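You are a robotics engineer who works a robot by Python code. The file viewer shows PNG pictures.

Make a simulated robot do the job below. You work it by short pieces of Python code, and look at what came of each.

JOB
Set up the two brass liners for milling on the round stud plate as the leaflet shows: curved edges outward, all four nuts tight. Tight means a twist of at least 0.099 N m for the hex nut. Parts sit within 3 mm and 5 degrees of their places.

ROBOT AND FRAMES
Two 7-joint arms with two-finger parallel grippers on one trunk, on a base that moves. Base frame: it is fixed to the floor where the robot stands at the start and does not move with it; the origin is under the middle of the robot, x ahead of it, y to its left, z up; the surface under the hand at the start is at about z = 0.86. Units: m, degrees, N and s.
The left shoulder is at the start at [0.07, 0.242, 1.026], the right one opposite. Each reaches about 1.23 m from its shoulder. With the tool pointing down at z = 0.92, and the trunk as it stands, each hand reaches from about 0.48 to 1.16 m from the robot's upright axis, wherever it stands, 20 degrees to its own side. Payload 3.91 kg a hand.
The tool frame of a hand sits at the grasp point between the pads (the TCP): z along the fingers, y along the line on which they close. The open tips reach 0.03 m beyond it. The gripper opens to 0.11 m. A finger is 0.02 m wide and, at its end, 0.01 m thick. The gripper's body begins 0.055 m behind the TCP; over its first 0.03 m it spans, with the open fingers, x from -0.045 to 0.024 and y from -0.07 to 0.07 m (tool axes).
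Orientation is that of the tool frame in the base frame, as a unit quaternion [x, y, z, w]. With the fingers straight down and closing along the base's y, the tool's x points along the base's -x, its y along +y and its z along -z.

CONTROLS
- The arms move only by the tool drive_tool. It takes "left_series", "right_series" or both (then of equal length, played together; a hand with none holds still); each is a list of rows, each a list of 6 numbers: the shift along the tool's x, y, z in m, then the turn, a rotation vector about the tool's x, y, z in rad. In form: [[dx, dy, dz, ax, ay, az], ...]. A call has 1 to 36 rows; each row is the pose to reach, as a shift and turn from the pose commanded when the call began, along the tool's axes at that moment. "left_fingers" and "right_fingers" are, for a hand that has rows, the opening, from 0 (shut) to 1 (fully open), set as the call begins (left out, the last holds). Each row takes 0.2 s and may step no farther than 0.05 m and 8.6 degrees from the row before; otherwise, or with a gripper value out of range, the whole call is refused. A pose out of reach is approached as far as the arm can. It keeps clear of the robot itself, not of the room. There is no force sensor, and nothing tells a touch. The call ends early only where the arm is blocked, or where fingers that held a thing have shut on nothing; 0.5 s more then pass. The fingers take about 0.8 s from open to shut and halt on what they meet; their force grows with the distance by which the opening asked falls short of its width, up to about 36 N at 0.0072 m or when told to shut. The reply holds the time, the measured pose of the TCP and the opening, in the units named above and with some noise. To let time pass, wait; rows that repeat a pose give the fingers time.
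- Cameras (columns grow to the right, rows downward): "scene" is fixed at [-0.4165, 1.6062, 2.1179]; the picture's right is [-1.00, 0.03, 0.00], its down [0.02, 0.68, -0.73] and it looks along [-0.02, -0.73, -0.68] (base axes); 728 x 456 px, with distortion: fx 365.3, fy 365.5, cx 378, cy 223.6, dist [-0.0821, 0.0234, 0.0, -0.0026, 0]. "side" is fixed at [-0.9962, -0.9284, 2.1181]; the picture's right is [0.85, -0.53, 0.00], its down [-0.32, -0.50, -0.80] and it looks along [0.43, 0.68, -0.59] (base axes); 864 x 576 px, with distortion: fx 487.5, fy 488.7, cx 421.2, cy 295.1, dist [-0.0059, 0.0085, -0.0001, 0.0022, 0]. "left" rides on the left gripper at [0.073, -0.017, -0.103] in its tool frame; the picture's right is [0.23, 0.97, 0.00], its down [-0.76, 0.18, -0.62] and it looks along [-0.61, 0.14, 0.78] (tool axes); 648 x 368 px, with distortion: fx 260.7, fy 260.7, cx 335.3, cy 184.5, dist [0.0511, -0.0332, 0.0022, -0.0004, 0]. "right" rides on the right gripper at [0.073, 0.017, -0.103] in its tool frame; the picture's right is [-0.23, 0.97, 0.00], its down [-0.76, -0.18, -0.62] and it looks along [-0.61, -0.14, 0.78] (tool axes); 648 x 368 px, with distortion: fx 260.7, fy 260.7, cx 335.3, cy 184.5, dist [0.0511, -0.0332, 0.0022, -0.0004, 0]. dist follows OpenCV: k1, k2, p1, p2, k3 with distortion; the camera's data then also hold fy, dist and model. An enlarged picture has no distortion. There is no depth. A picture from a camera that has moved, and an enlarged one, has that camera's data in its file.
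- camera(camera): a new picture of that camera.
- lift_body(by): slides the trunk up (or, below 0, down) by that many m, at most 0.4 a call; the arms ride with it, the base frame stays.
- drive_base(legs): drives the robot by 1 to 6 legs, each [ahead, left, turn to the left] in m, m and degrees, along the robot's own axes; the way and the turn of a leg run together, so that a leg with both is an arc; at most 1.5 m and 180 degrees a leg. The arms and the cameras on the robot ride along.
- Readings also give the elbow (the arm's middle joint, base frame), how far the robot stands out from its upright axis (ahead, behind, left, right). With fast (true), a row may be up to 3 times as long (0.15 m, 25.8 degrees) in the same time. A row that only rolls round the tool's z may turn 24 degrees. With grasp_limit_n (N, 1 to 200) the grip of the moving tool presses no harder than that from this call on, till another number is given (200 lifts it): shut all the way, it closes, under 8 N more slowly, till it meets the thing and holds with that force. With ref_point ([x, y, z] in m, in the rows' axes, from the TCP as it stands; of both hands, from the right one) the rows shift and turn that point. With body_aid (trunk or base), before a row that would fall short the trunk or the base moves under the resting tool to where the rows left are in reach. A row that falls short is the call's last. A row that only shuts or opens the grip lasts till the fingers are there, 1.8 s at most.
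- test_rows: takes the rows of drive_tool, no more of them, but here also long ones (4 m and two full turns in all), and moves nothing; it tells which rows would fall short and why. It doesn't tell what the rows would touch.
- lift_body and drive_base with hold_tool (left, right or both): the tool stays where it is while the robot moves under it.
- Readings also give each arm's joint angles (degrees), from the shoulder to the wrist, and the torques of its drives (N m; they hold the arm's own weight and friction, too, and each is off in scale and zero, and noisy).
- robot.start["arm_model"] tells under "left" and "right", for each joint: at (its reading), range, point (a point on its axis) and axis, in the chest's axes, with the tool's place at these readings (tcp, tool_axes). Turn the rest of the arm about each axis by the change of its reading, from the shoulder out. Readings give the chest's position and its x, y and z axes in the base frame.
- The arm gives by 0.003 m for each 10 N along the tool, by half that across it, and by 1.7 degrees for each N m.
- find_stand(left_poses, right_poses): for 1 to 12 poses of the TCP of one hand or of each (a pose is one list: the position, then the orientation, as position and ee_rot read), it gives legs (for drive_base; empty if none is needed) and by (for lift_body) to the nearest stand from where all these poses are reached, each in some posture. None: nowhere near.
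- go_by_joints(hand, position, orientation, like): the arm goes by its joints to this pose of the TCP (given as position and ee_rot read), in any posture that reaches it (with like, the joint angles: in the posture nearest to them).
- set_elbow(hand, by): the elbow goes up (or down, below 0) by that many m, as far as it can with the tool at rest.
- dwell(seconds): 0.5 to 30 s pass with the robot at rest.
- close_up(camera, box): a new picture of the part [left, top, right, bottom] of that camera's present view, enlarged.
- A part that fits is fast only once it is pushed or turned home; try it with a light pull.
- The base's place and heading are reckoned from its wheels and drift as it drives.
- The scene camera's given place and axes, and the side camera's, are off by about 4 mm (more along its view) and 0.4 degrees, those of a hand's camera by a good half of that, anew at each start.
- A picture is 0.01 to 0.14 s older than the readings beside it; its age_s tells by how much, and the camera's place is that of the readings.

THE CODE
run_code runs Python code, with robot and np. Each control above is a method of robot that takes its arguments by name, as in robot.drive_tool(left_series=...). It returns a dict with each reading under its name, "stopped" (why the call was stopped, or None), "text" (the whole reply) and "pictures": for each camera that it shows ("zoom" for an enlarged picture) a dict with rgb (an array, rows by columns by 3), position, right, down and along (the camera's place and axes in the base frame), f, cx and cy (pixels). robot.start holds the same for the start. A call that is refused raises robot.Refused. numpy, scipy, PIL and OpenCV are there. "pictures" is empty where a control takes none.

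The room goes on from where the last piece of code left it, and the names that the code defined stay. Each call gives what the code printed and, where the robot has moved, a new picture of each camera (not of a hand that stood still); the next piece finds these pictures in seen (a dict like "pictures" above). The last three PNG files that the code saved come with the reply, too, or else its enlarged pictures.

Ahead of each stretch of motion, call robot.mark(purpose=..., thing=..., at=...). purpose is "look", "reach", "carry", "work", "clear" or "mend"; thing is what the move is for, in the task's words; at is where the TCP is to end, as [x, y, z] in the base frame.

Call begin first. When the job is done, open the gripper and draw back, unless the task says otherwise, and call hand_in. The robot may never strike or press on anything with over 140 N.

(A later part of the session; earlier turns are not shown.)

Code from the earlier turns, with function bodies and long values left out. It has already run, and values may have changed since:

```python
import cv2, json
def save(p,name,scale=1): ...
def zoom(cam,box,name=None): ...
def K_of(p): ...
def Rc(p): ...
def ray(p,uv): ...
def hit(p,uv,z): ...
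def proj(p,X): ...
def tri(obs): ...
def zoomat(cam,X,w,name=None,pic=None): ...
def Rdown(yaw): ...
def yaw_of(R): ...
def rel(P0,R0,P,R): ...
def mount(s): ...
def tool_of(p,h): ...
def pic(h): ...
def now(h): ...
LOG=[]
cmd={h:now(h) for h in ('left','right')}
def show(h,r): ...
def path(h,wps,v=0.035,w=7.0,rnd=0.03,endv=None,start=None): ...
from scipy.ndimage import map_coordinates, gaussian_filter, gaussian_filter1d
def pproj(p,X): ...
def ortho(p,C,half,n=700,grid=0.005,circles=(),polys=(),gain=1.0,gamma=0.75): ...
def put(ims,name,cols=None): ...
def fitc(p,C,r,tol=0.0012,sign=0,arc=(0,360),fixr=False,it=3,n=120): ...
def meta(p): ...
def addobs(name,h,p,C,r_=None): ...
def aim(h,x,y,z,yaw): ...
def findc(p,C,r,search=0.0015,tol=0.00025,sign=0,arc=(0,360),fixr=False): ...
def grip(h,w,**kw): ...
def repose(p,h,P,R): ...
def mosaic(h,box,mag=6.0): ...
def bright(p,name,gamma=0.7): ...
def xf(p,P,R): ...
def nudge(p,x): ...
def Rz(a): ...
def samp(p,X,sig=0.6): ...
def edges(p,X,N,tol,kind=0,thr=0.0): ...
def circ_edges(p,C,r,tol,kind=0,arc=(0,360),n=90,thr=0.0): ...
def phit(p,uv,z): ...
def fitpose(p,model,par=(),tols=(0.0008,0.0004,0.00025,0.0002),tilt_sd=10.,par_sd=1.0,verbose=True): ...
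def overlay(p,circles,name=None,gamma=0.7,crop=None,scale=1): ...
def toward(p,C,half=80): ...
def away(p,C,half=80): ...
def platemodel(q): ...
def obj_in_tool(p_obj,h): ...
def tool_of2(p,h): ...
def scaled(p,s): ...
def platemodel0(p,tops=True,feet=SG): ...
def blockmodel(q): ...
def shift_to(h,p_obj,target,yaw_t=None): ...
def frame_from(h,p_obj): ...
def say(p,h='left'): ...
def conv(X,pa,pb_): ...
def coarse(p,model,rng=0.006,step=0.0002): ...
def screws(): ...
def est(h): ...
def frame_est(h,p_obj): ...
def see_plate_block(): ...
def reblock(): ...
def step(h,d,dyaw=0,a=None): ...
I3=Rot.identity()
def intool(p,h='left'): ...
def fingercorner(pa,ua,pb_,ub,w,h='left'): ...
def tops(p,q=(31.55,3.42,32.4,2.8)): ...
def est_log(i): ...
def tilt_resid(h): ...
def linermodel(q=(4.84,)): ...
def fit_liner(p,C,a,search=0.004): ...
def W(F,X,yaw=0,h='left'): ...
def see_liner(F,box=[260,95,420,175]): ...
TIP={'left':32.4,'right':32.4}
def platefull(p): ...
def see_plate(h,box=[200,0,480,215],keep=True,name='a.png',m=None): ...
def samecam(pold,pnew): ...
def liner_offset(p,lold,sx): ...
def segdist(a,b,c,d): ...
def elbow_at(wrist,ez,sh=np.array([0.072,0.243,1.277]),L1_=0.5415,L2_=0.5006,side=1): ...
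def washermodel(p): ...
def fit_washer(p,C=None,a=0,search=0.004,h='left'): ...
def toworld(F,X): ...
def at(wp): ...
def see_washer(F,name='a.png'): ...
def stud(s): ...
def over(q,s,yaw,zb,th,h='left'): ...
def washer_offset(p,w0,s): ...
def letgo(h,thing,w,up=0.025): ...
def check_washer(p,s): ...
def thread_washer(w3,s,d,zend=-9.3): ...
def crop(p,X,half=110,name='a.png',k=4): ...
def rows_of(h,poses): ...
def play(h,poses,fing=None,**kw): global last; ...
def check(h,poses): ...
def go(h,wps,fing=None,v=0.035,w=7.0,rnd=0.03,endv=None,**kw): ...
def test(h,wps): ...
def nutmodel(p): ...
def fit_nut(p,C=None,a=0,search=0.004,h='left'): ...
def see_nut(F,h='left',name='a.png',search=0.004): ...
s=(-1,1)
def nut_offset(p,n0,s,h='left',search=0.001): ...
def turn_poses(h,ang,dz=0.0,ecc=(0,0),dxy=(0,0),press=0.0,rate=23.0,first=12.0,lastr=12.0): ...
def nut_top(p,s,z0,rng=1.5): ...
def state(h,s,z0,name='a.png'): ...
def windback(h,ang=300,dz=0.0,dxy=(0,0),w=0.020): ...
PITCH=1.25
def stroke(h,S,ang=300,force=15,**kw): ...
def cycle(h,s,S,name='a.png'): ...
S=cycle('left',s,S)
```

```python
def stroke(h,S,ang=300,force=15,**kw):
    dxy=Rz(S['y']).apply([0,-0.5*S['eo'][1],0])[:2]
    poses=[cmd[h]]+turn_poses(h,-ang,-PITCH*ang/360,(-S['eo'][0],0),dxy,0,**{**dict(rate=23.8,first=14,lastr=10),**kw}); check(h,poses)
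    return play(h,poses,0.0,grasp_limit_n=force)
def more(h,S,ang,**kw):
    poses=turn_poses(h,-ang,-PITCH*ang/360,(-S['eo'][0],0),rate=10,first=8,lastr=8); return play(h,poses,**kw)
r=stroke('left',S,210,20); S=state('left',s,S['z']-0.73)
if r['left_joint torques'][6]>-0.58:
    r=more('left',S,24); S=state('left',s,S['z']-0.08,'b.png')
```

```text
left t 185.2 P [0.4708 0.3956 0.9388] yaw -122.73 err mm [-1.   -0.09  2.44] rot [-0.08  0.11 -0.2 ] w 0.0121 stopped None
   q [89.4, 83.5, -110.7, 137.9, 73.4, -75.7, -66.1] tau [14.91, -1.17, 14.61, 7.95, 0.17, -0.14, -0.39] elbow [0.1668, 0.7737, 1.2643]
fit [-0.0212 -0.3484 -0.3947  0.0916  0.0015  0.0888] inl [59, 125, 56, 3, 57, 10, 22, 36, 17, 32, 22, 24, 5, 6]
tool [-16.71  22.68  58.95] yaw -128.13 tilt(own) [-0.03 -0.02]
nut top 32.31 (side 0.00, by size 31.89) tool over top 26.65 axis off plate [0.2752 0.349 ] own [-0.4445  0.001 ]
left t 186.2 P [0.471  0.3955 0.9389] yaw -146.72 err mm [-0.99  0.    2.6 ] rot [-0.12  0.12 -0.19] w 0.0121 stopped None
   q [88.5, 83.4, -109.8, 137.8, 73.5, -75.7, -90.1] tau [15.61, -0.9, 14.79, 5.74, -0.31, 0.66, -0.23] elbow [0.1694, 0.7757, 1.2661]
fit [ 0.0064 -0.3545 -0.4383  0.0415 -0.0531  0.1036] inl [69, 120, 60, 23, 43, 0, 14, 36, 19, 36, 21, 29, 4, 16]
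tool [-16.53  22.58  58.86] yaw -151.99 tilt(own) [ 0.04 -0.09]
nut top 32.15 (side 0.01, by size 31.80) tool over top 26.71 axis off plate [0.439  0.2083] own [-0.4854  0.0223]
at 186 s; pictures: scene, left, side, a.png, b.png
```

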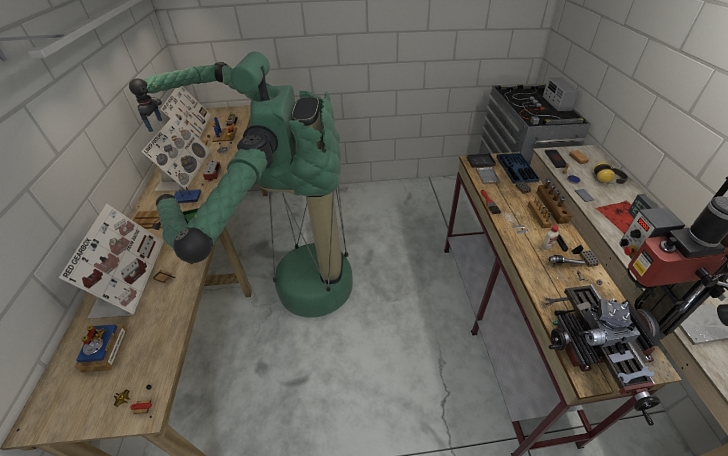

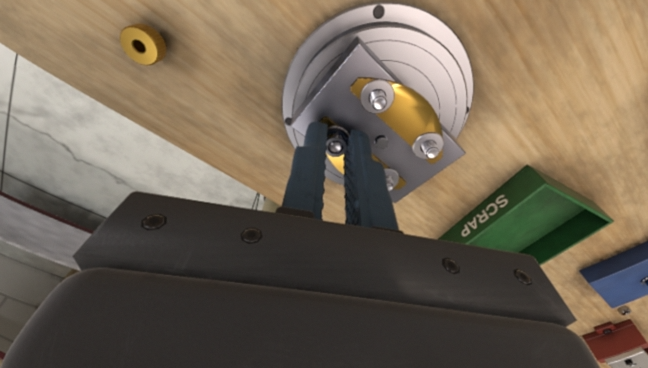

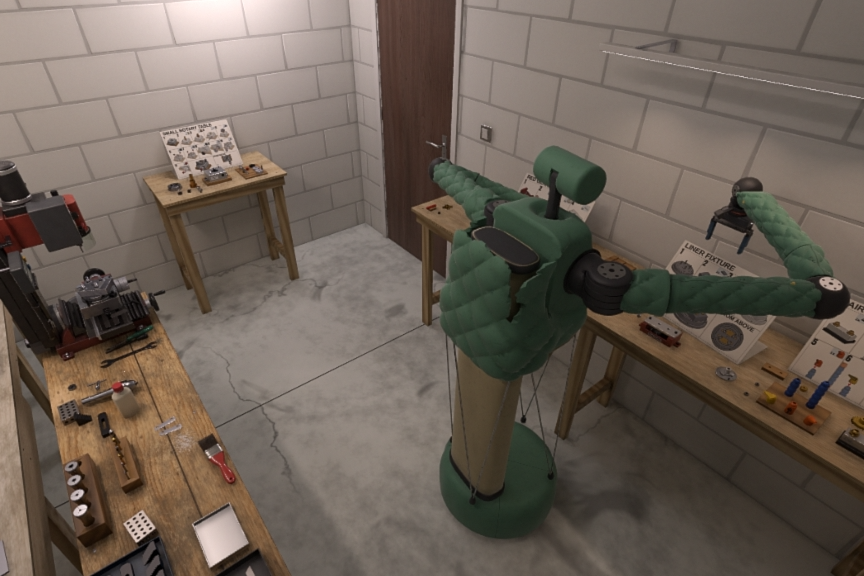

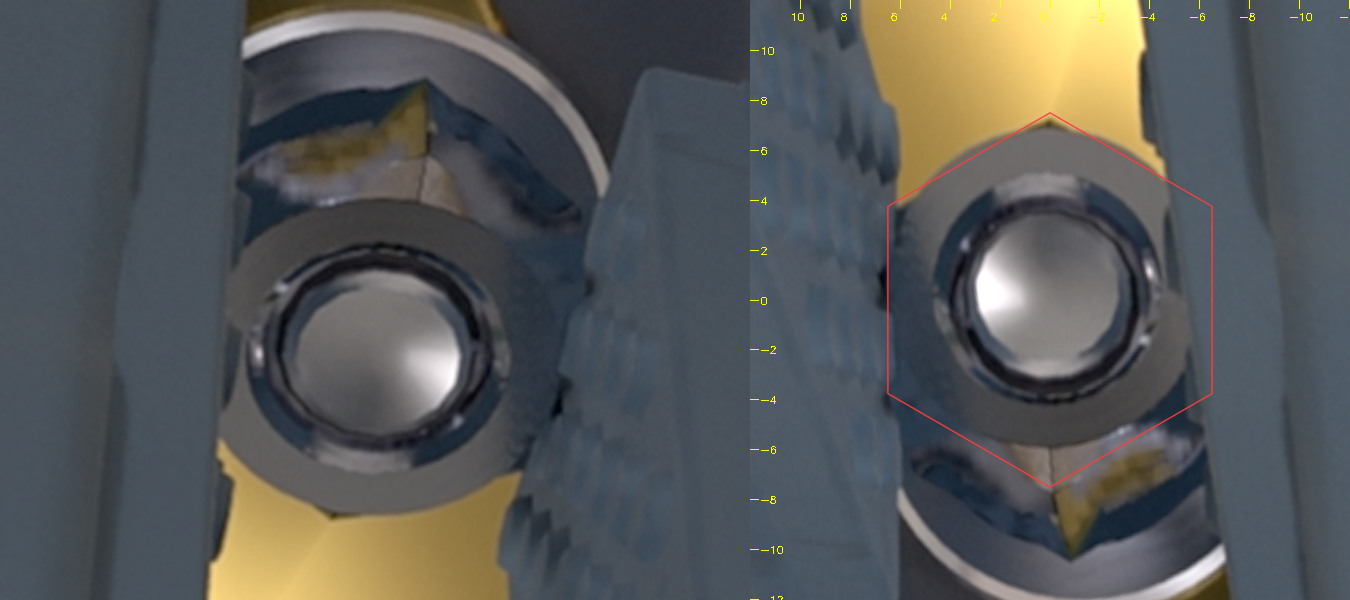

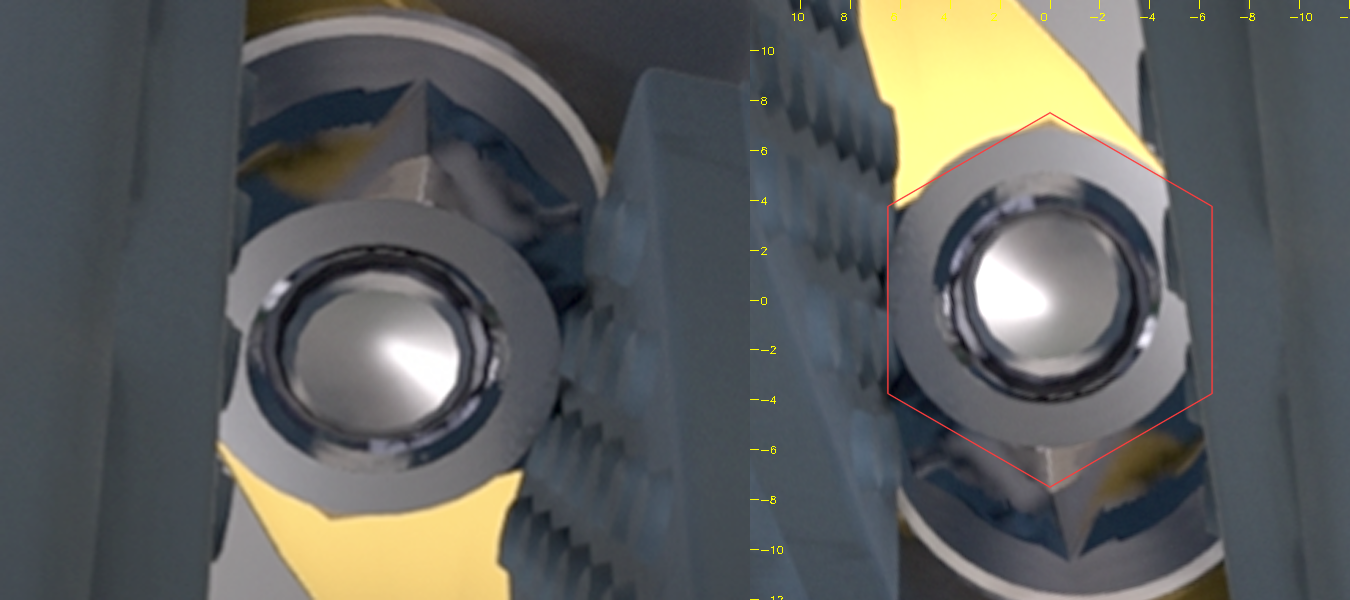

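```python
for i in range(3):
    r=more('left',S,15); S=state('left',s,S['z']-0.05,'abc'[i]+'.png')
    if abs(r['left_joint torques'][6]+0.40)>0.22 or r['left_width']>0.0128 or r['stopped']: break
```

```text
left t 186.9 P [0.4698 0.3963 0.9383] yaw -161.61 err mm [-2.23  0.93  2.06] rot [ 0.17  0.22 -0.08] w 0.0121 stopped None
   q [92.6, 83.1, -113.7, 137.9, 73.8, -75.8, -104.7] tau [15.96, -4.09, 15.01, 5.73, -0.47, 0.58, -0.34] elbow [0.1687, 0.7733, 1.2653]
fit [ 0.0195 -0.1291 -0.1955  0.0888 -0.072   0.1588] inl [72, 119, 34, 37, 19, 2, 19, 38, 18, 37, 24, 35, 16, 36]
tool [-16.47  22.25  58.77] yaw -166.91 tilt(own) [-0.31 -0.03]
nut top 32.10 (side 0.02, by size 31.85) tool over top 26.67 axis off plate [0.4789 0.0678] own [-0.4818  0.0425]
left t 187.6 P [0.4716 0.3955 0.9382] yaw -176.49 err mm [-0.42  0.21  2.01] rot [0.13 0.14 0.04] w 0.0121 stopped None
   q [92.0, 83.2, -113.1, 137.9, 73.8, -75.8, -119.6] tau [15.43, -3.89, 15.25, 5.76, -0.64, 0.36, -0.42] elbow [0.1705, 0.7742, 1.2678]
fit [ 0.0773 -0.1019 -0.0061  0.059  -0.0741 -0.0067] inl [75, 115, 38, 41, 1, 4, 21, 38, 18, 35, 19, 36, 13, 34]
tool [-16.51  22.18  58.7 ] yaw 178.17 tilt(own) [-0.19 -0.05]
nut top 32.04 (side 0.01, by size 31.83) tool over top 26.65 axis off plate [ 0.4734 -0.0549] own [-0.4749  0.0398]
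left t 188.4 P [0.4714 0.3946 0.938 ] yaw 168.39 err mm [-0.67 -0.6   1.85] rot [ 0.13  0.17 -0.07] w 0.0121 stopped None
   q [91.5, 83.2, -112.6, 137.8, 73.8, -75.9, -134.8] tau [15.79, -3.13, 14.72, 5.82, -0.56, 0.2, -0.41] elbow [0.1705, 0.7742, 1.2678]
fit [ 0.1464 -0.0569  0.1422  0.0328 -0.1331  0.165 ] inl [77, 71, 60, 17, 5, 6, 21, 38, 19, 32, 16, 37, 11, 37]
tool [-16.54  22.05  58.66] yaw 163.10 tilt(own) [-0.16 -0.1 ]
nut top 32.04 (side 0.03, by size 31.72) tool over top 26.62 axis off plate [ 0.4334 -0.188 ] own [-0.4693  0.0539]
at 188 s; pictures: scene, left, side, a.png, b.png, c.png
```

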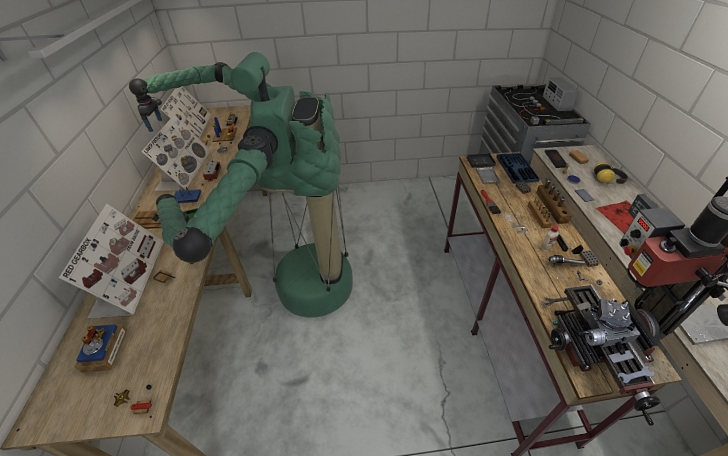

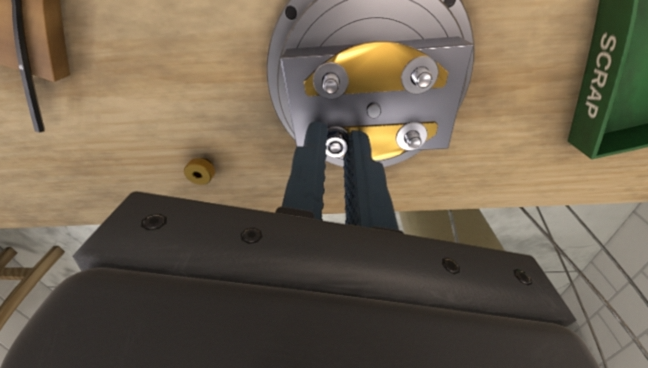

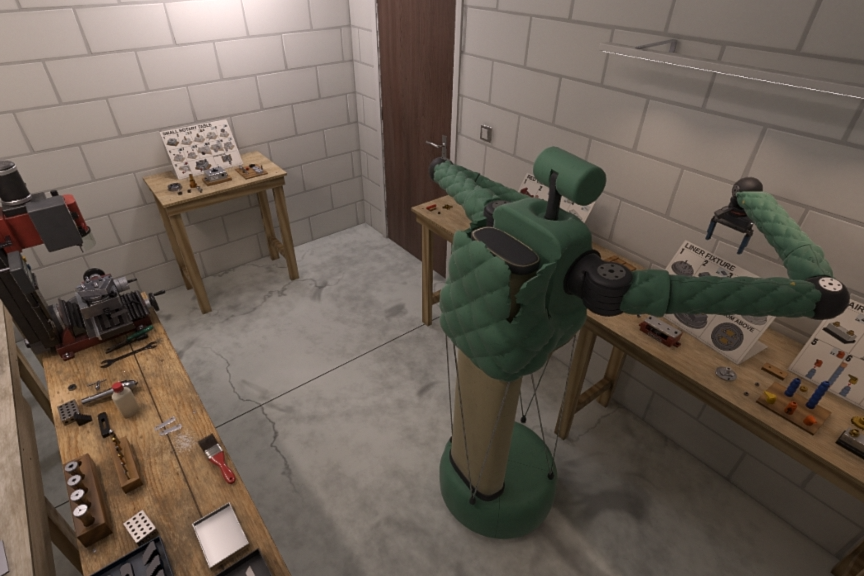

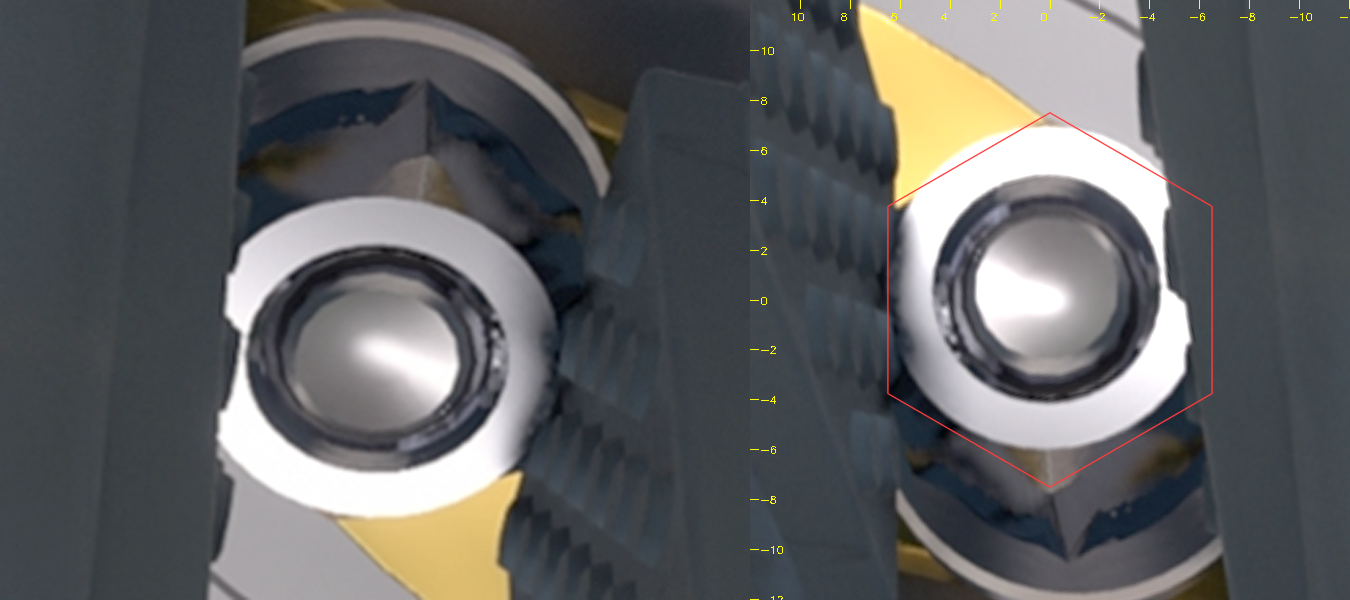

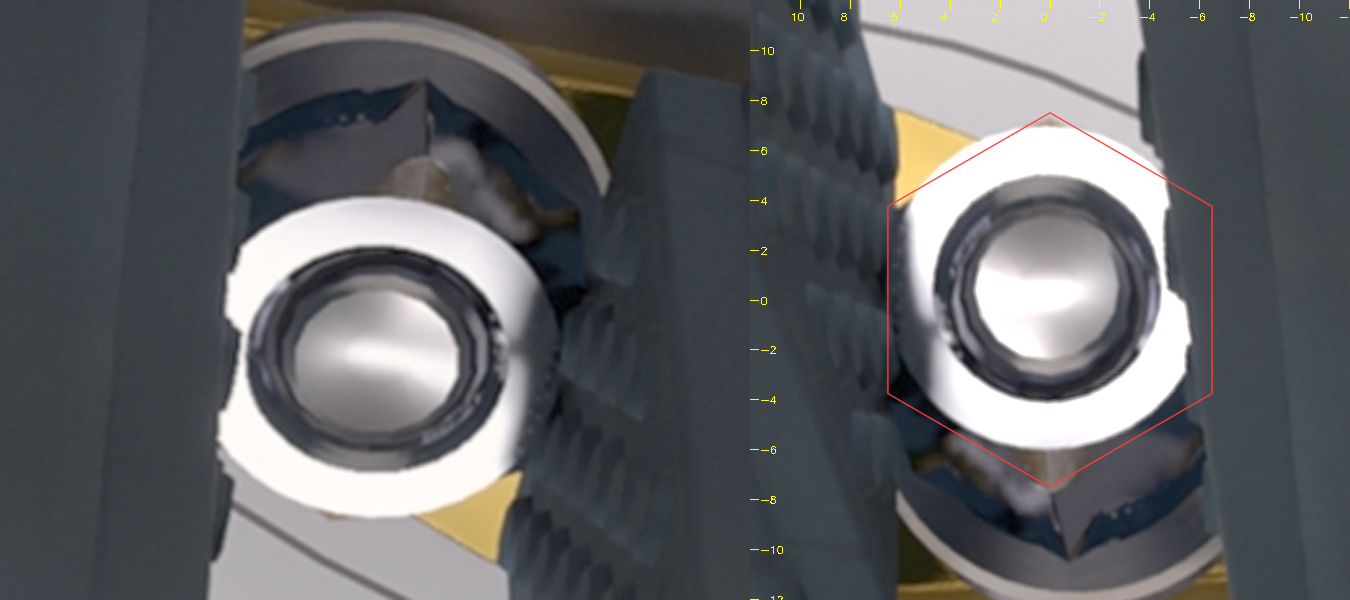

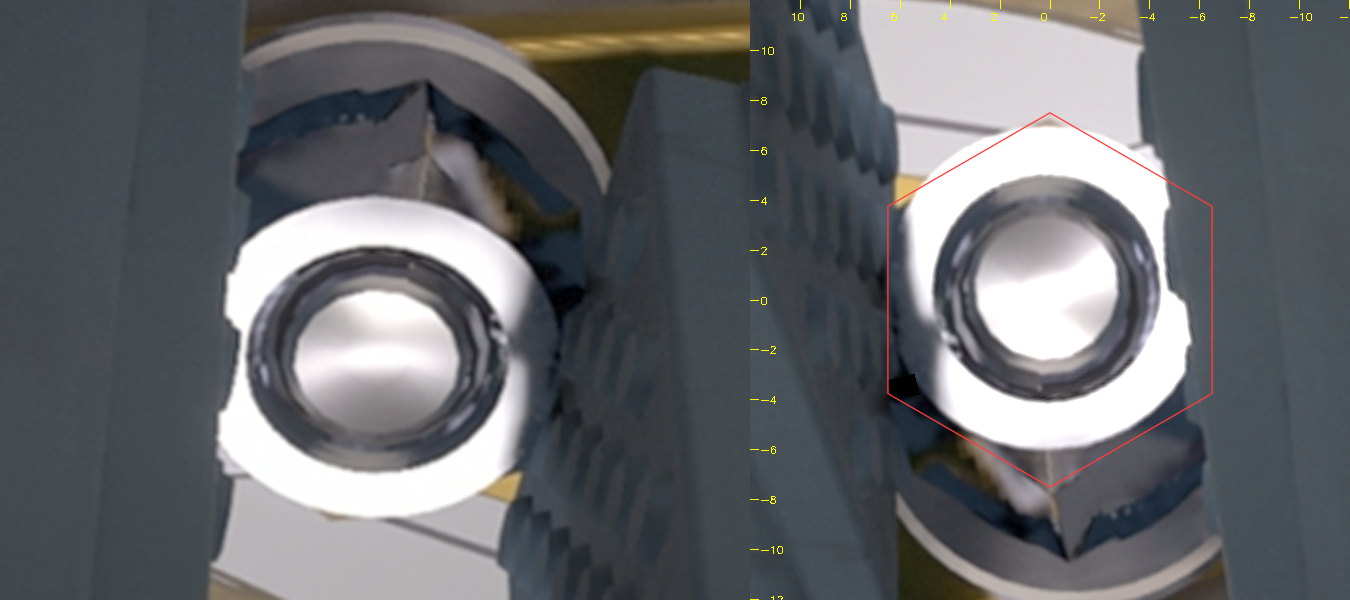

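```python
for i in range(2):
    r=more('left',S,15); S=state('left',s,S['z']-0.05,'abc'[i]+'.png')
    if abs(r['left_joint torques'][6]+0.40)>0.22 or r['left_width']>0.0128 or r['stopped']: break
```

```text
left t 189.1 P [0.4718 0.3952 0.9384] yaw 153.83 err mm [-0.22  0.2   2.32] rot [0.06 0.17 0.37] w 0.0122 stopped None
   q [91.8, 83.0, -113.3, 137.7, 73.6, -75.5, -149.3] tau [16.81, -2.9, 15.3, 6.0, -0.38, 0.44, -0.52] elbow [0.1704, 0.7774, 1.2676]
fit [ 0.0777 -0.0138 -0.0777  0.045  -0.1201  0.129 ] inl [75, 74, 53, 0, 6, 2, 22, 38, 20, 35, 17, 35, 12, 35]
tool [-16.55  21.96  58.61] yaw 148.51 tilt(own) [-0.07 -0.12]
nut top 31.99 (side 0.03, by size 31.77) tool over top 26.62 axis off plate [ 0.4112 -0.3095] own [-0.5123  0.0491]
left t 189.8 P [0.4698 0.3944 0.9374] yaw 138.52 err mm [-2.14 -0.57  1.34] rot [-0.03 -0.08  0.06] w 0.0135 stopped None
   q [91.2, 83.2, -112.8, 137.8, 73.3, -75.3, -164.6] tau [14.86, -3.08, 13.94, 5.82, -0.34, 0.47, -0.5] elbow [0.1686, 0.7771, 1.2671]
fit [ 0.0608 -0.0771  0.2963 -0.015  -0.1991  0.0725] inl [55, 73, 40, 0, 3, 0, 22, 39, 21, 40, 18, 28, 16, 34]
tool [-16.82  22.    58.27] yaw 133.26 tilt(own) [-0.1  0.2]
nut top 31.97 (side 0.03, by size 31.77) tool over top 26.30 axis off plate [ 0.2897 -0.3749] own [-0.4716  0.0459]
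at 190 s; pictures: scene, left, side, a.png, b.png
```

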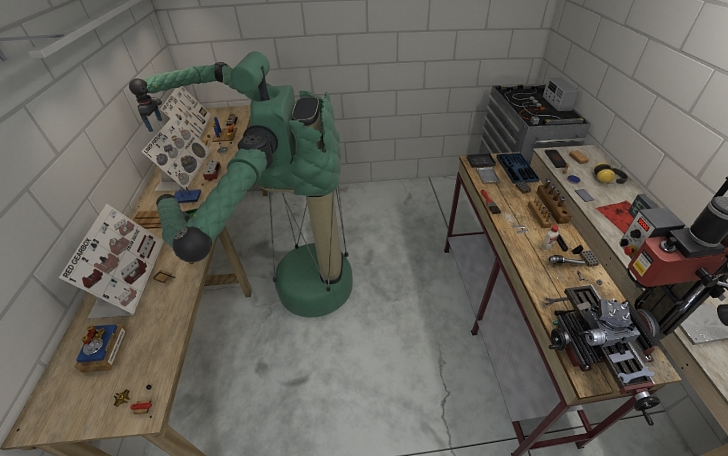

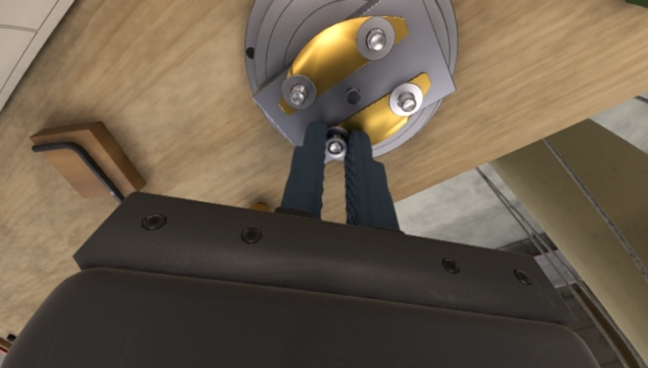

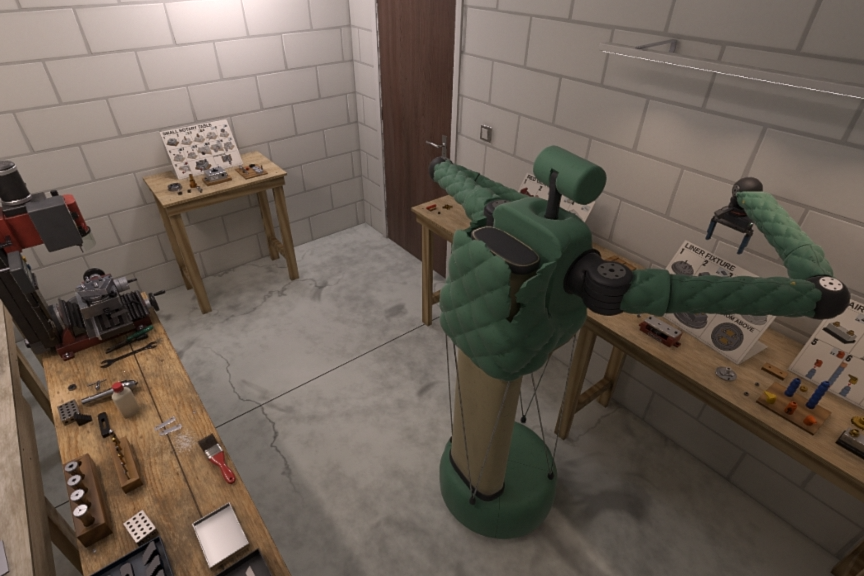

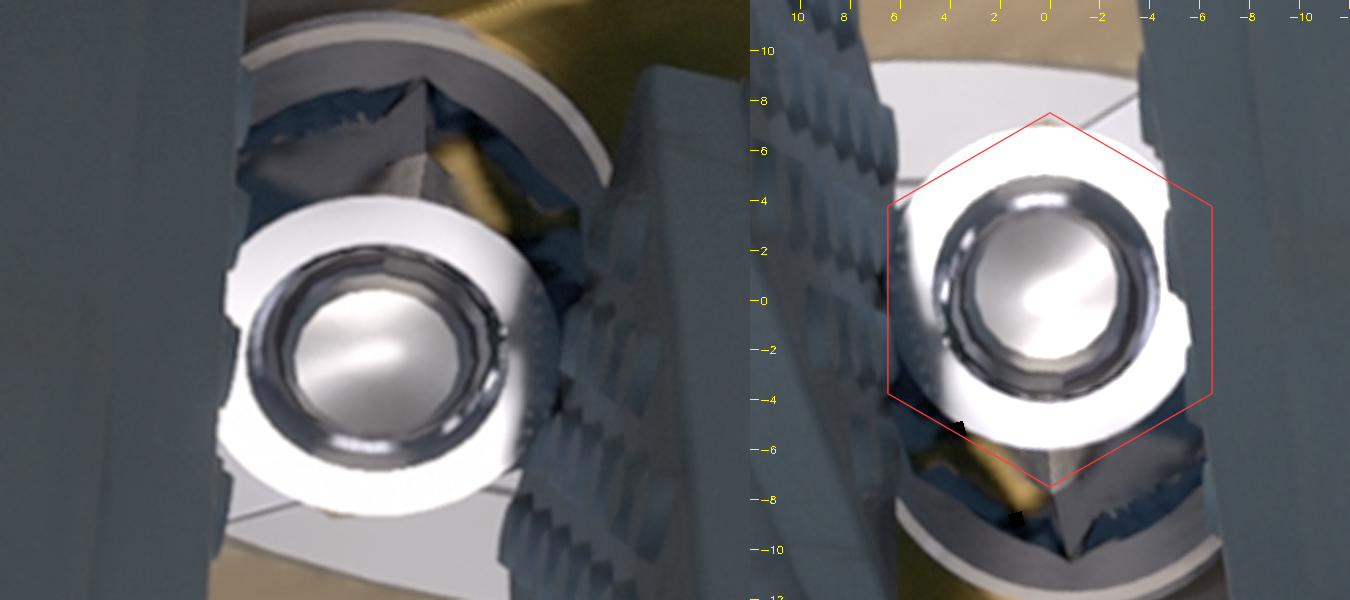

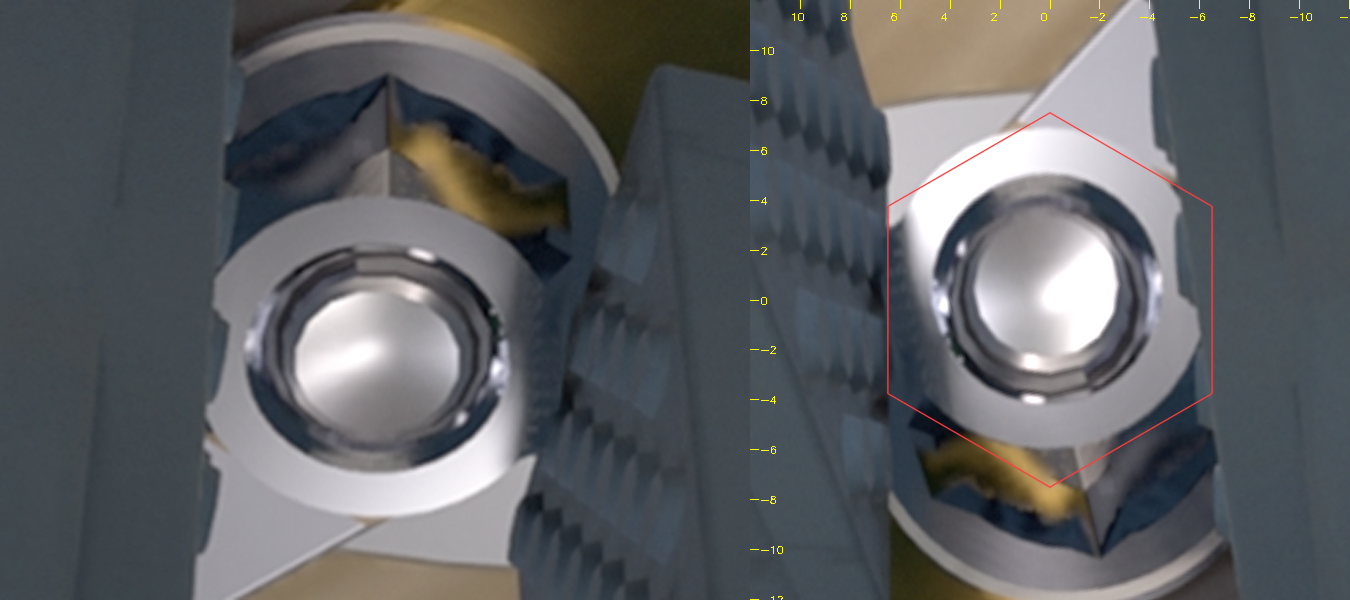

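```python
def hexangle(p,s,zt,y):
    """angle of the nut's corners against the hand, from its near vertical edges"""
    q=xf(p,np.r_[stud(s)[:2],zt*1e-3],Rz(y)); A=np.arange(-30,30,0.25); sc=np.zeros(len(A))
    for k,wt in ((180,1.0),(120,0.5),(240,0.5)):
        a=np.radians(k+A)[:,None]; z=np.linspace(-0.0012,-0.0066,24)[None,:]
        pts=lambda a:np.stack(np.broadcast_arrays(0.00748*np.cos(a),0.00748*np.sin(a),z),-1)
        dlt=np.radians(0.7); g=np.nan_to_num(np.linalg.norm(samp(q,pts(a+dlt))-samp(q,pts(a-dlt)),axis=2))
        sc+=wt*np.log1p(g).mean(1)
    return A[gaussian_filter1d(sc,2,mode='wrap').argmax()]
print('lag',hexangle(S['p'],s,S['z'],S['y']))
free=[L[5]['left_joint torques'][6] for L in LOG[:75] if L[0]=='left']; print(np.mean(free),np.std(free))
r=grip('left',0.0,grasp_limit_n=200)
S=state('left',s,S['z']); print('lag',hexangle(S['p'],s,S['z'],S['y']))
```

```text
lag 10.0
-0.4101333333333333 0.044346915212773126
left t 190.2 P [0.4697 0.3944 0.9374] yaw 138.49 err mm [-2.23 -0.55  1.34] rot [-0.04 -0.07  0.02] w 0.0127 stopped None
   q [91.2, 83.2, -112.8, 137.8, 73.3, -75.3, -164.6] tau [15.69, -2.55, 14.54, 5.93, -0.43, 0.66, -0.53] elbow [0.1686, 0.7771, 1.2671]
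fit [ 0.0288  0.0903  0.2605  0.0085 -0.1377 -0.0269] inl [54, 76, 41, 0, 10, 3, 23, 38, 21, 40, 16, 29, 15, 32]
tool [-16.79  21.98  58.26] yaw 133.09 tilt(own) [-0.06  0.15]
nut top 31.97 (side 0.02, by size 31.79) tool over top 26.29 axis off plate [ 0.2806 -0.3777] own [-0.4675  0.0531]
lag -5.25
at 190 s; pictures: scene, side, a.png
```

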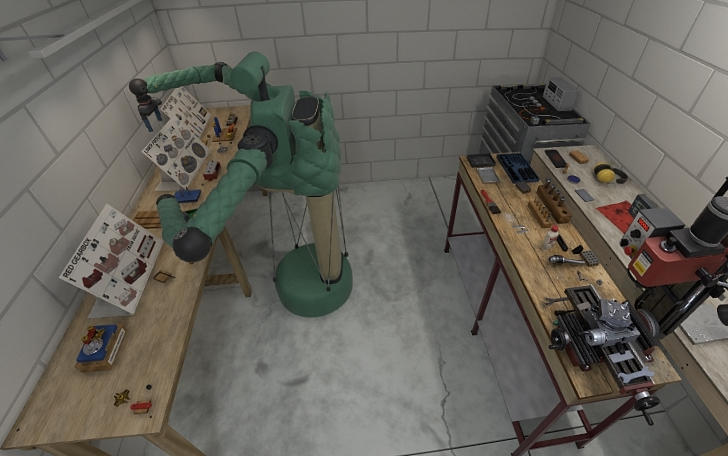

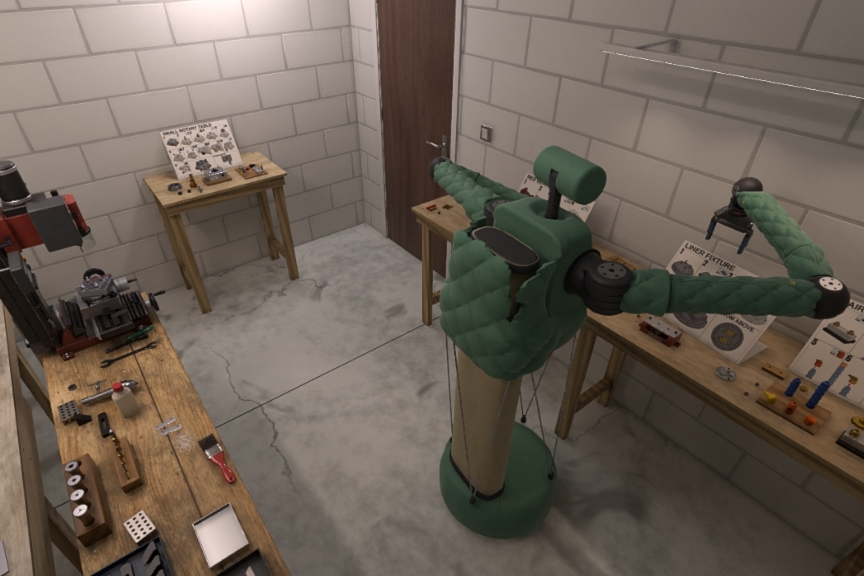

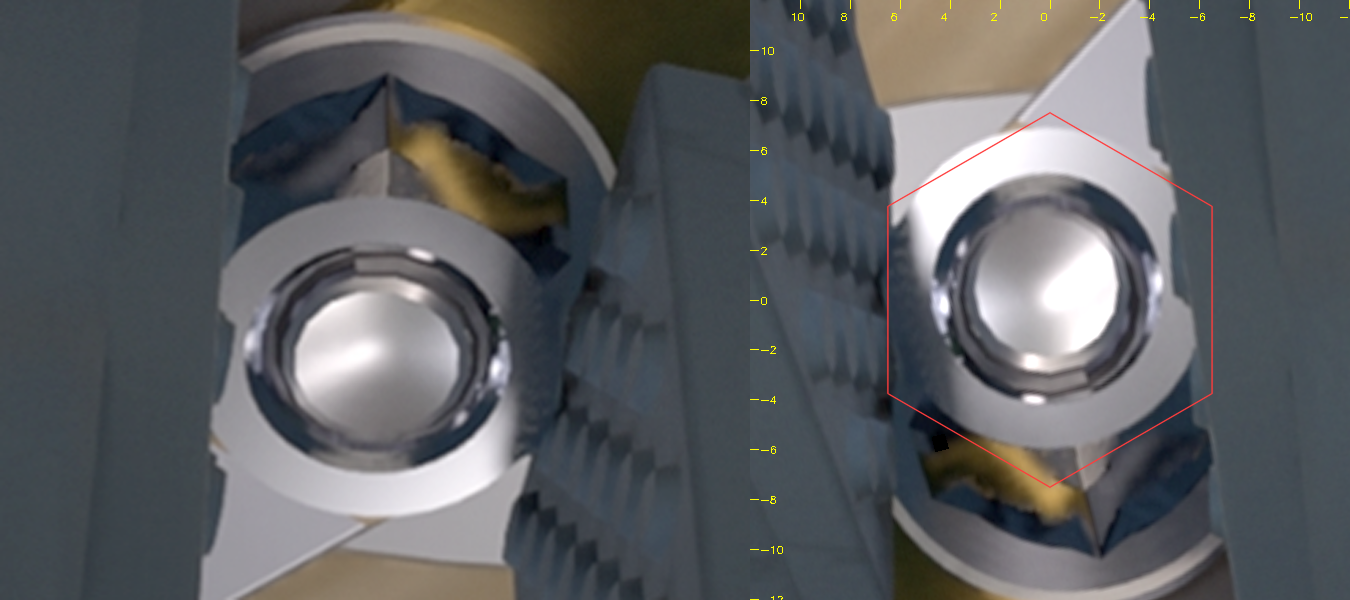

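```python
def hexangle(p,s,zt,y):
    q=xf(p,np.r_[stud(s)[:2],zt*1e-3],Rz(y)); A=np.arange(-30,30,0.25); a=np.radians(180+A)[:,None]
    z=np.r_[np.linspace(-0.0001,-0.0008,10),np.linspace(-0.0011,-0.0066,20)][None,:]; rr=np.r_[np.linspace(0.00652,0.0074,10),np.full(20,0.00748)][None,:]
    pts=lambda a:np.stack(np.broadcast_arrays(rr*np.cos(a),rr*np.sin(a),z),-1)
    dlt=np.radians(0.6); g=np.nan_to_num(np.linalg.norm(samp(q,pts(a+dlt))-samp(q,pts(a-dlt)),axis=2))
    return A[gaussian_filter1d(np.log1p(g).mean(1),2,mode='wrap').argmax()]
def lag(S):
    l=hexangle(S['p'],s,S['z'],S['y']); print('lag',l,'nut angle mod 60: %.1f'%((S['y']+l)%60)); return l
lag(S)
r=windback('left',70,0.0,(0,0)); S=state('left',s,S['z'],None); lag(S)
P,R=cmd['left']; y=yaw_of(R)
r=play('left',[(P,R),(P,Rdown(y-5)),(P,Rdown(y-10)),(P,Rdown(y-14))],0.0,grasp_limit_n=200)
S=state('left',s,S['z']); lag(S)
```

```text
lag 10.0 nut angle mod 60: 23.1
left t 191.9 P [0.4717 0.3961 0.9369] yaw -151.40 err mm [-0.22  1.12  0.8 ] rot [-0.1  -0.03  0.13] w 0.0198 stopped None
   q [90.0, 83.3, -111.4, 137.7, 73.5, -75.5, -94.7] tau [16.96, -2.43, 15.04, 6.28, -0.57, 0.49, -0.39] elbow [0.1686, 0.7755, 1.2642]
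fit [ 0.0391 -0.1225 -0.1367  0.0653 -0.011  -0.0309] inl [75, 128, 57, 26, 36, 0, 14, 37, 19, 36, 20, 31, 6, 10]
tool [-16.18  22.4   57.15] yaw -156.79 tilt(own) [ 0.04 -0.04]
nut top 31.94 (side 0.00, by size 31.85) tool over top 25.21 axis off plate [0.8067 0.0428] own [-0.7583  0.2786]
lag 0.0 nut angle mod 60: 23.2
left t 193.6 P [0.4717 0.3958 0.9367] yaw -165.12 err mm [-0.26  0.83  0.69] rot [-0.09  0.25  0.41] w 0.0124 stopped None
   q [89.6, 83.2, -110.8, 137.7, 73.7, -75.9, -108.5] tau [18.29, -2.96, 17.04, 7.73, -0.16, 1.21, -0.76] elbow [0.1691, 0.7774, 1.2637]
fit [ 0.1911  0.1113  0.1412  0.1415 -0.0696  0.0002] inl [64, 125, 36, 36, 12, 2, 19, 38, 19, 38, 19, 35, 15, 36]
tool [-16.14  22.36  57.59] yaw -170.56 tilt(own) [-0.08 -0.22]
nut top 31.92 (side 0.02, by size 31.57) tool over top 25.67 axis off plate [0.7475 0.052 ] own [-0.7459  0.0713]
lag 2.5 nut angle mod 60: 11.9
at 194 s; pictures: scene, left, side, a.png
```

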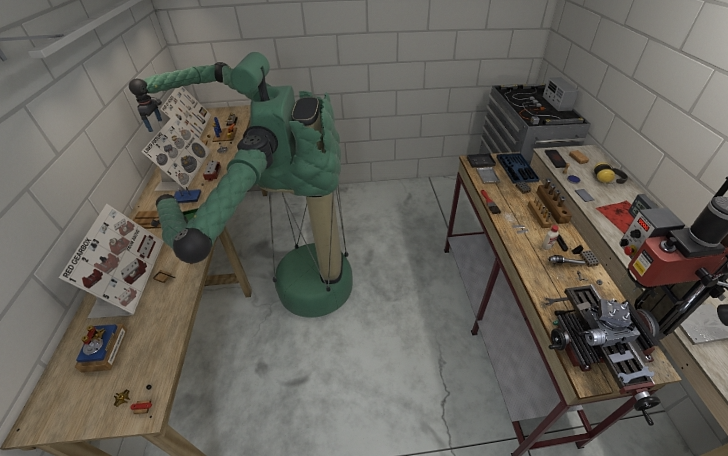

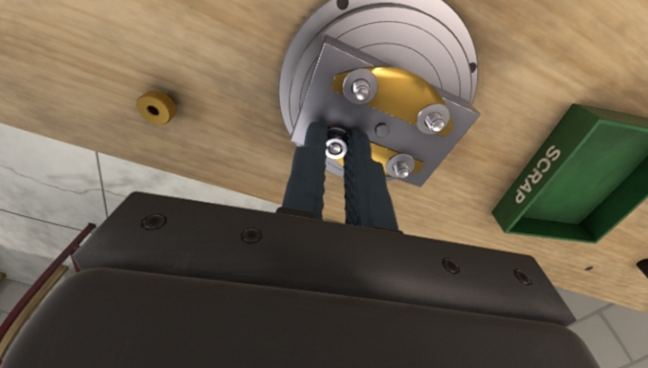

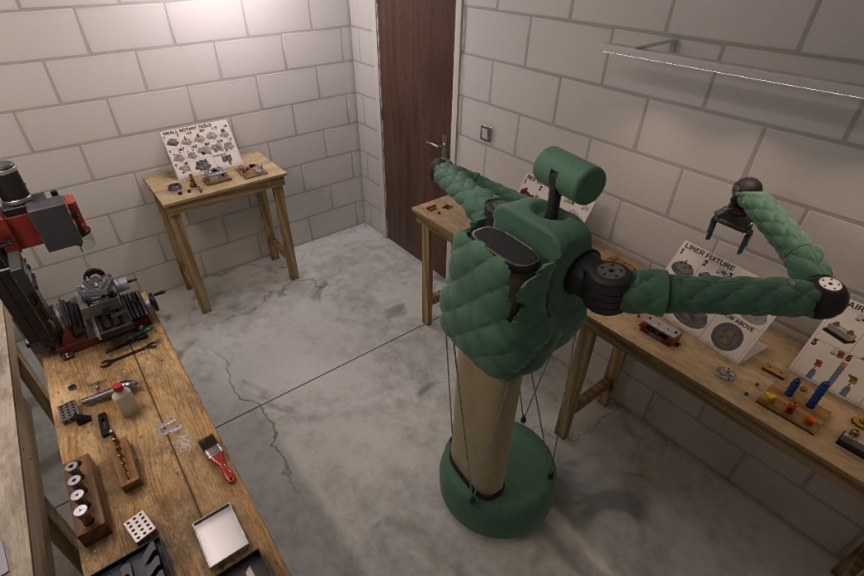

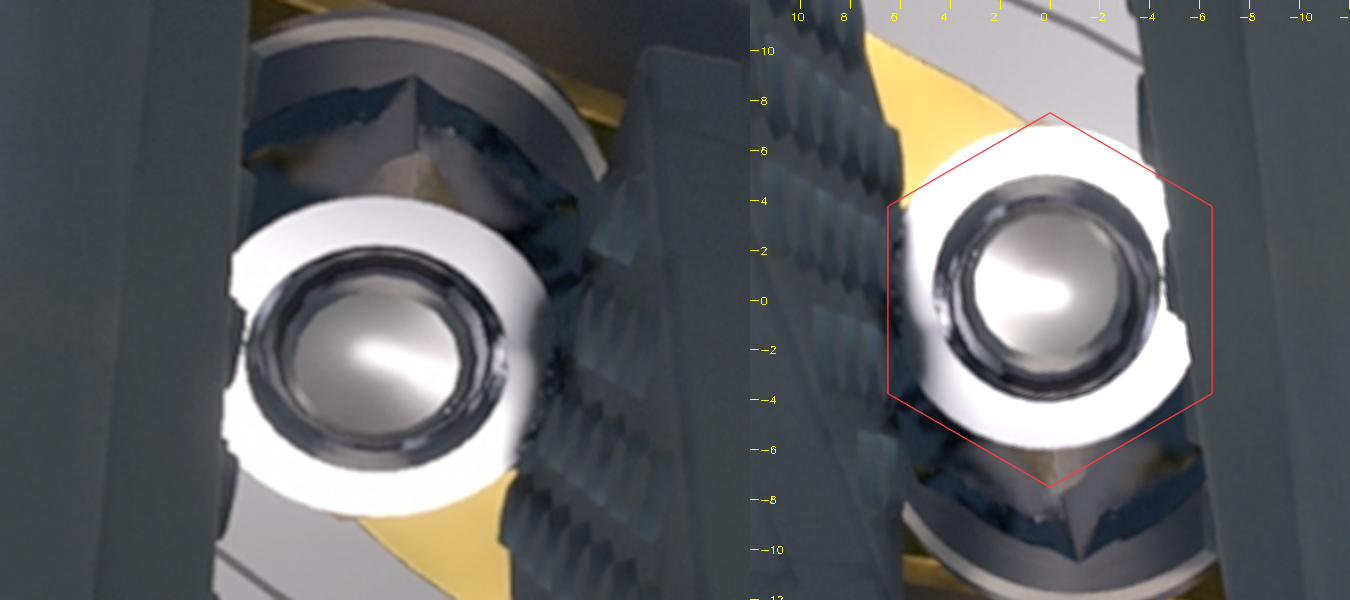

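```python
print(robot.start['arm_model'])
ps=robot.camera(camera='scene')['pictures']['scene']; pd=robot.camera(camera='side')['pictures']['side']
a=zoomat('scene',[0.5,0.0,0.95],300,'a.png',ps); b=zoomat('side',[0.5,-0.05,0.95],400,'b.png',pd)
save(pd,'c.png')
```

```text
{'left': {'at': [98.22, 46.39, -70.24, 88.19, 94.97, -115.41, 43.86], 'range': [[-66.0, 170.0], [-23.0, 147.0], [-147.0, 147.0], [2.0, 144.0], [-164.0, 164.0], [-115.0, 115.0], [-172.0, 172.0]], 'point': [[0.0594, 0.1553, 0.0015], [0.0594, 0.2419, 0.0015], [0.17, 0.3594, 0.0187], [0.4511, 0.6094, 0.0751], [0.5783, 0.537, 0.149], [0.7966, 0.3244, 0.2988], [0.7976, 0.3245, 0.2438]], 'axis': [[0.0, -1.0, -0.0006], [-0.1531, -0.0006, 0.9882], [-0.6816, -0.724, -0.1061], [0.386, -0.2326, -0.8927], [-0.6429, 0.6261, -0.4411], [-0.6925, -0.7213, -0.0144], [-0.0196, -0.0011, 0.9998]], 'slides': [False, False, False, False, False, False, False], 'tcp': [0.8003, 0.3246, 0.1088], 'tool_axes': [[-0.9998, -0.0003, -0.0196], [-0.0004, 1.0, 0.0011], [0.0196, 0.0011, -0.9998]]}, 'right': {'at': [111.13, 40.48, -76.96, 91.35, -72.14, 115.32, -123.22], 'range': [[-66.0, 170.0], [-23.0, 147.0], [-147.0, 147.0], [2.0, 144.0], [-164.0, 164.0], [-115.0, 115.0], [-172.0, 172.0]], 'point': [[0.0594, -0.1565, 0.0013], [0.0594, -0.2431, 0.0012], [0.174, -0.3485, 0.0468], [0.4603, -0.5668, 0.1697], [0.5648, -0.4695, 0.2504], [0.7302, -0.2129, 0.3989], [0.7312, -0.2129, 0.3439]], 'axis': [[0.0, -1.0, -0.0006], [0.37, 0.0006, -0.929], [0.7066, -0.6493, 0.2811], [-0.4966, -0.1722, 0.8507], [0.4872, 0.7558, 0.4374], [-0.836, 0.5485, -0.0165], [0.0198, 0.0, -0.9998]], 'slides': [False, False, False, False, False, False, False], 'tcp': [0.7339, -0.2129, 0.2089], 'tool_axes': [[-0.9998, 0.0008, -0.0198], [0.0008, 1.0, 0.0], [0.0198, 0.0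, -0.9998]]}}
at 194 s; pictures: a.png, b.png, c.png
```

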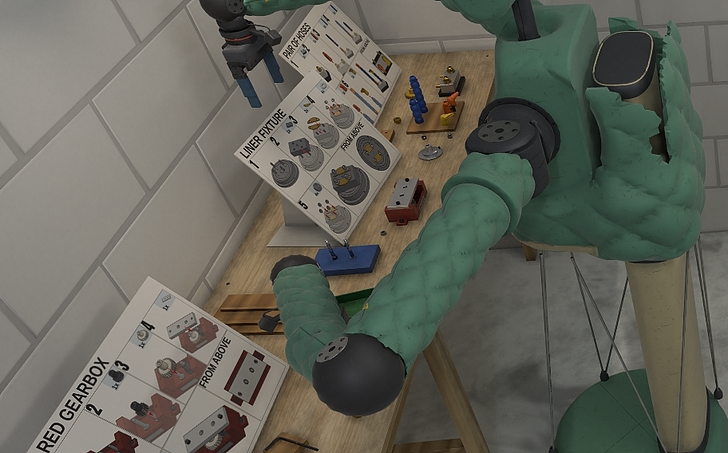

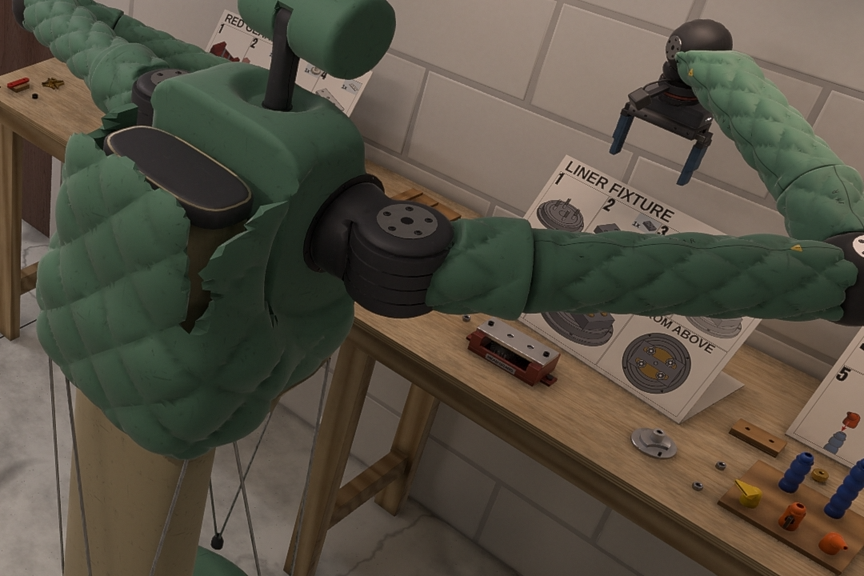

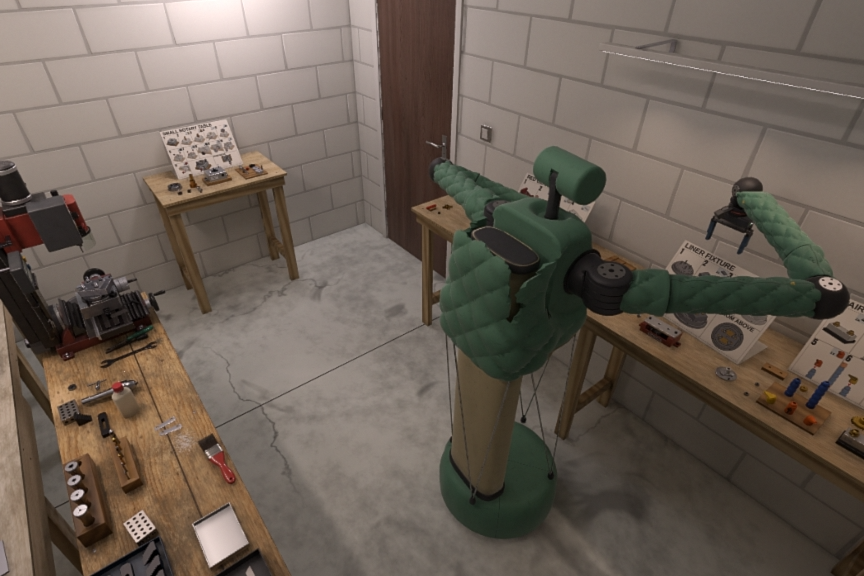

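```python
h='left'
F=(np.array([0.5648,-0.0975,0.8657]),-71.0)
P0=cmd[h][0]
wps=[(P0[0]+0.003,P0[1]-0.01,0.985,-163),(0.553,-0.06,0.985,-78),W(F,[0,0,70]),W(F,[0,0,46])]
print(test(h,wps))
letgo(h,'first hex nut',0.020)
robot.mark(purpose='reach',thing='second hex nut',at=at(W(F,[0,0,26.5])))
go(h,wps,fing=0.028,v=0.04,w=7.5,rnd=0.04)
n1=see_nut(F,h,search=0.008)
```

```text
every row is in reach
left t 194.9 P [0.4715 0.3937 0.9625] yaw -165.54 err mm [-0.47 -1.19  1.47] rot [-0.15 -0.06 -0.01] w 0.0203 stopped None
   q [91.0, 84.0, -108.7, 138.8, 76.0, -78.0, -109.3] tau [16.84, -2.65, 15.78, 5.32, -0.47, 0.39, -0.44] elbow [0.1606, 0.7779, 1.2689]
left t 199.4 P [ 0.5629 -0.0977  0.9113] yaw -71.11 err mm [-2.52 -0.4   1.17] rot [-0.08  0.02 -0.11] w 0.0281 stopped None
   q [83.8, 19.9, -103.4, 116.3, 77.1, -78.8, 27.4] tau [41.63, -3.3, 18.99, 5.27, -0.4, 0.5, -0.43] elbow [0.5894, 0.3912, 1.2137]
fit [-0.1797 -0.0392  0.3928 -0.0001 -0.     -0.    ] inl [119, 94]
tool [-0.23 -2.02 46.03] yaw -0.07 tilt(own) [-0.07 -0.07]
at 199 s; pictures: scene, right, left, side, a.png
```

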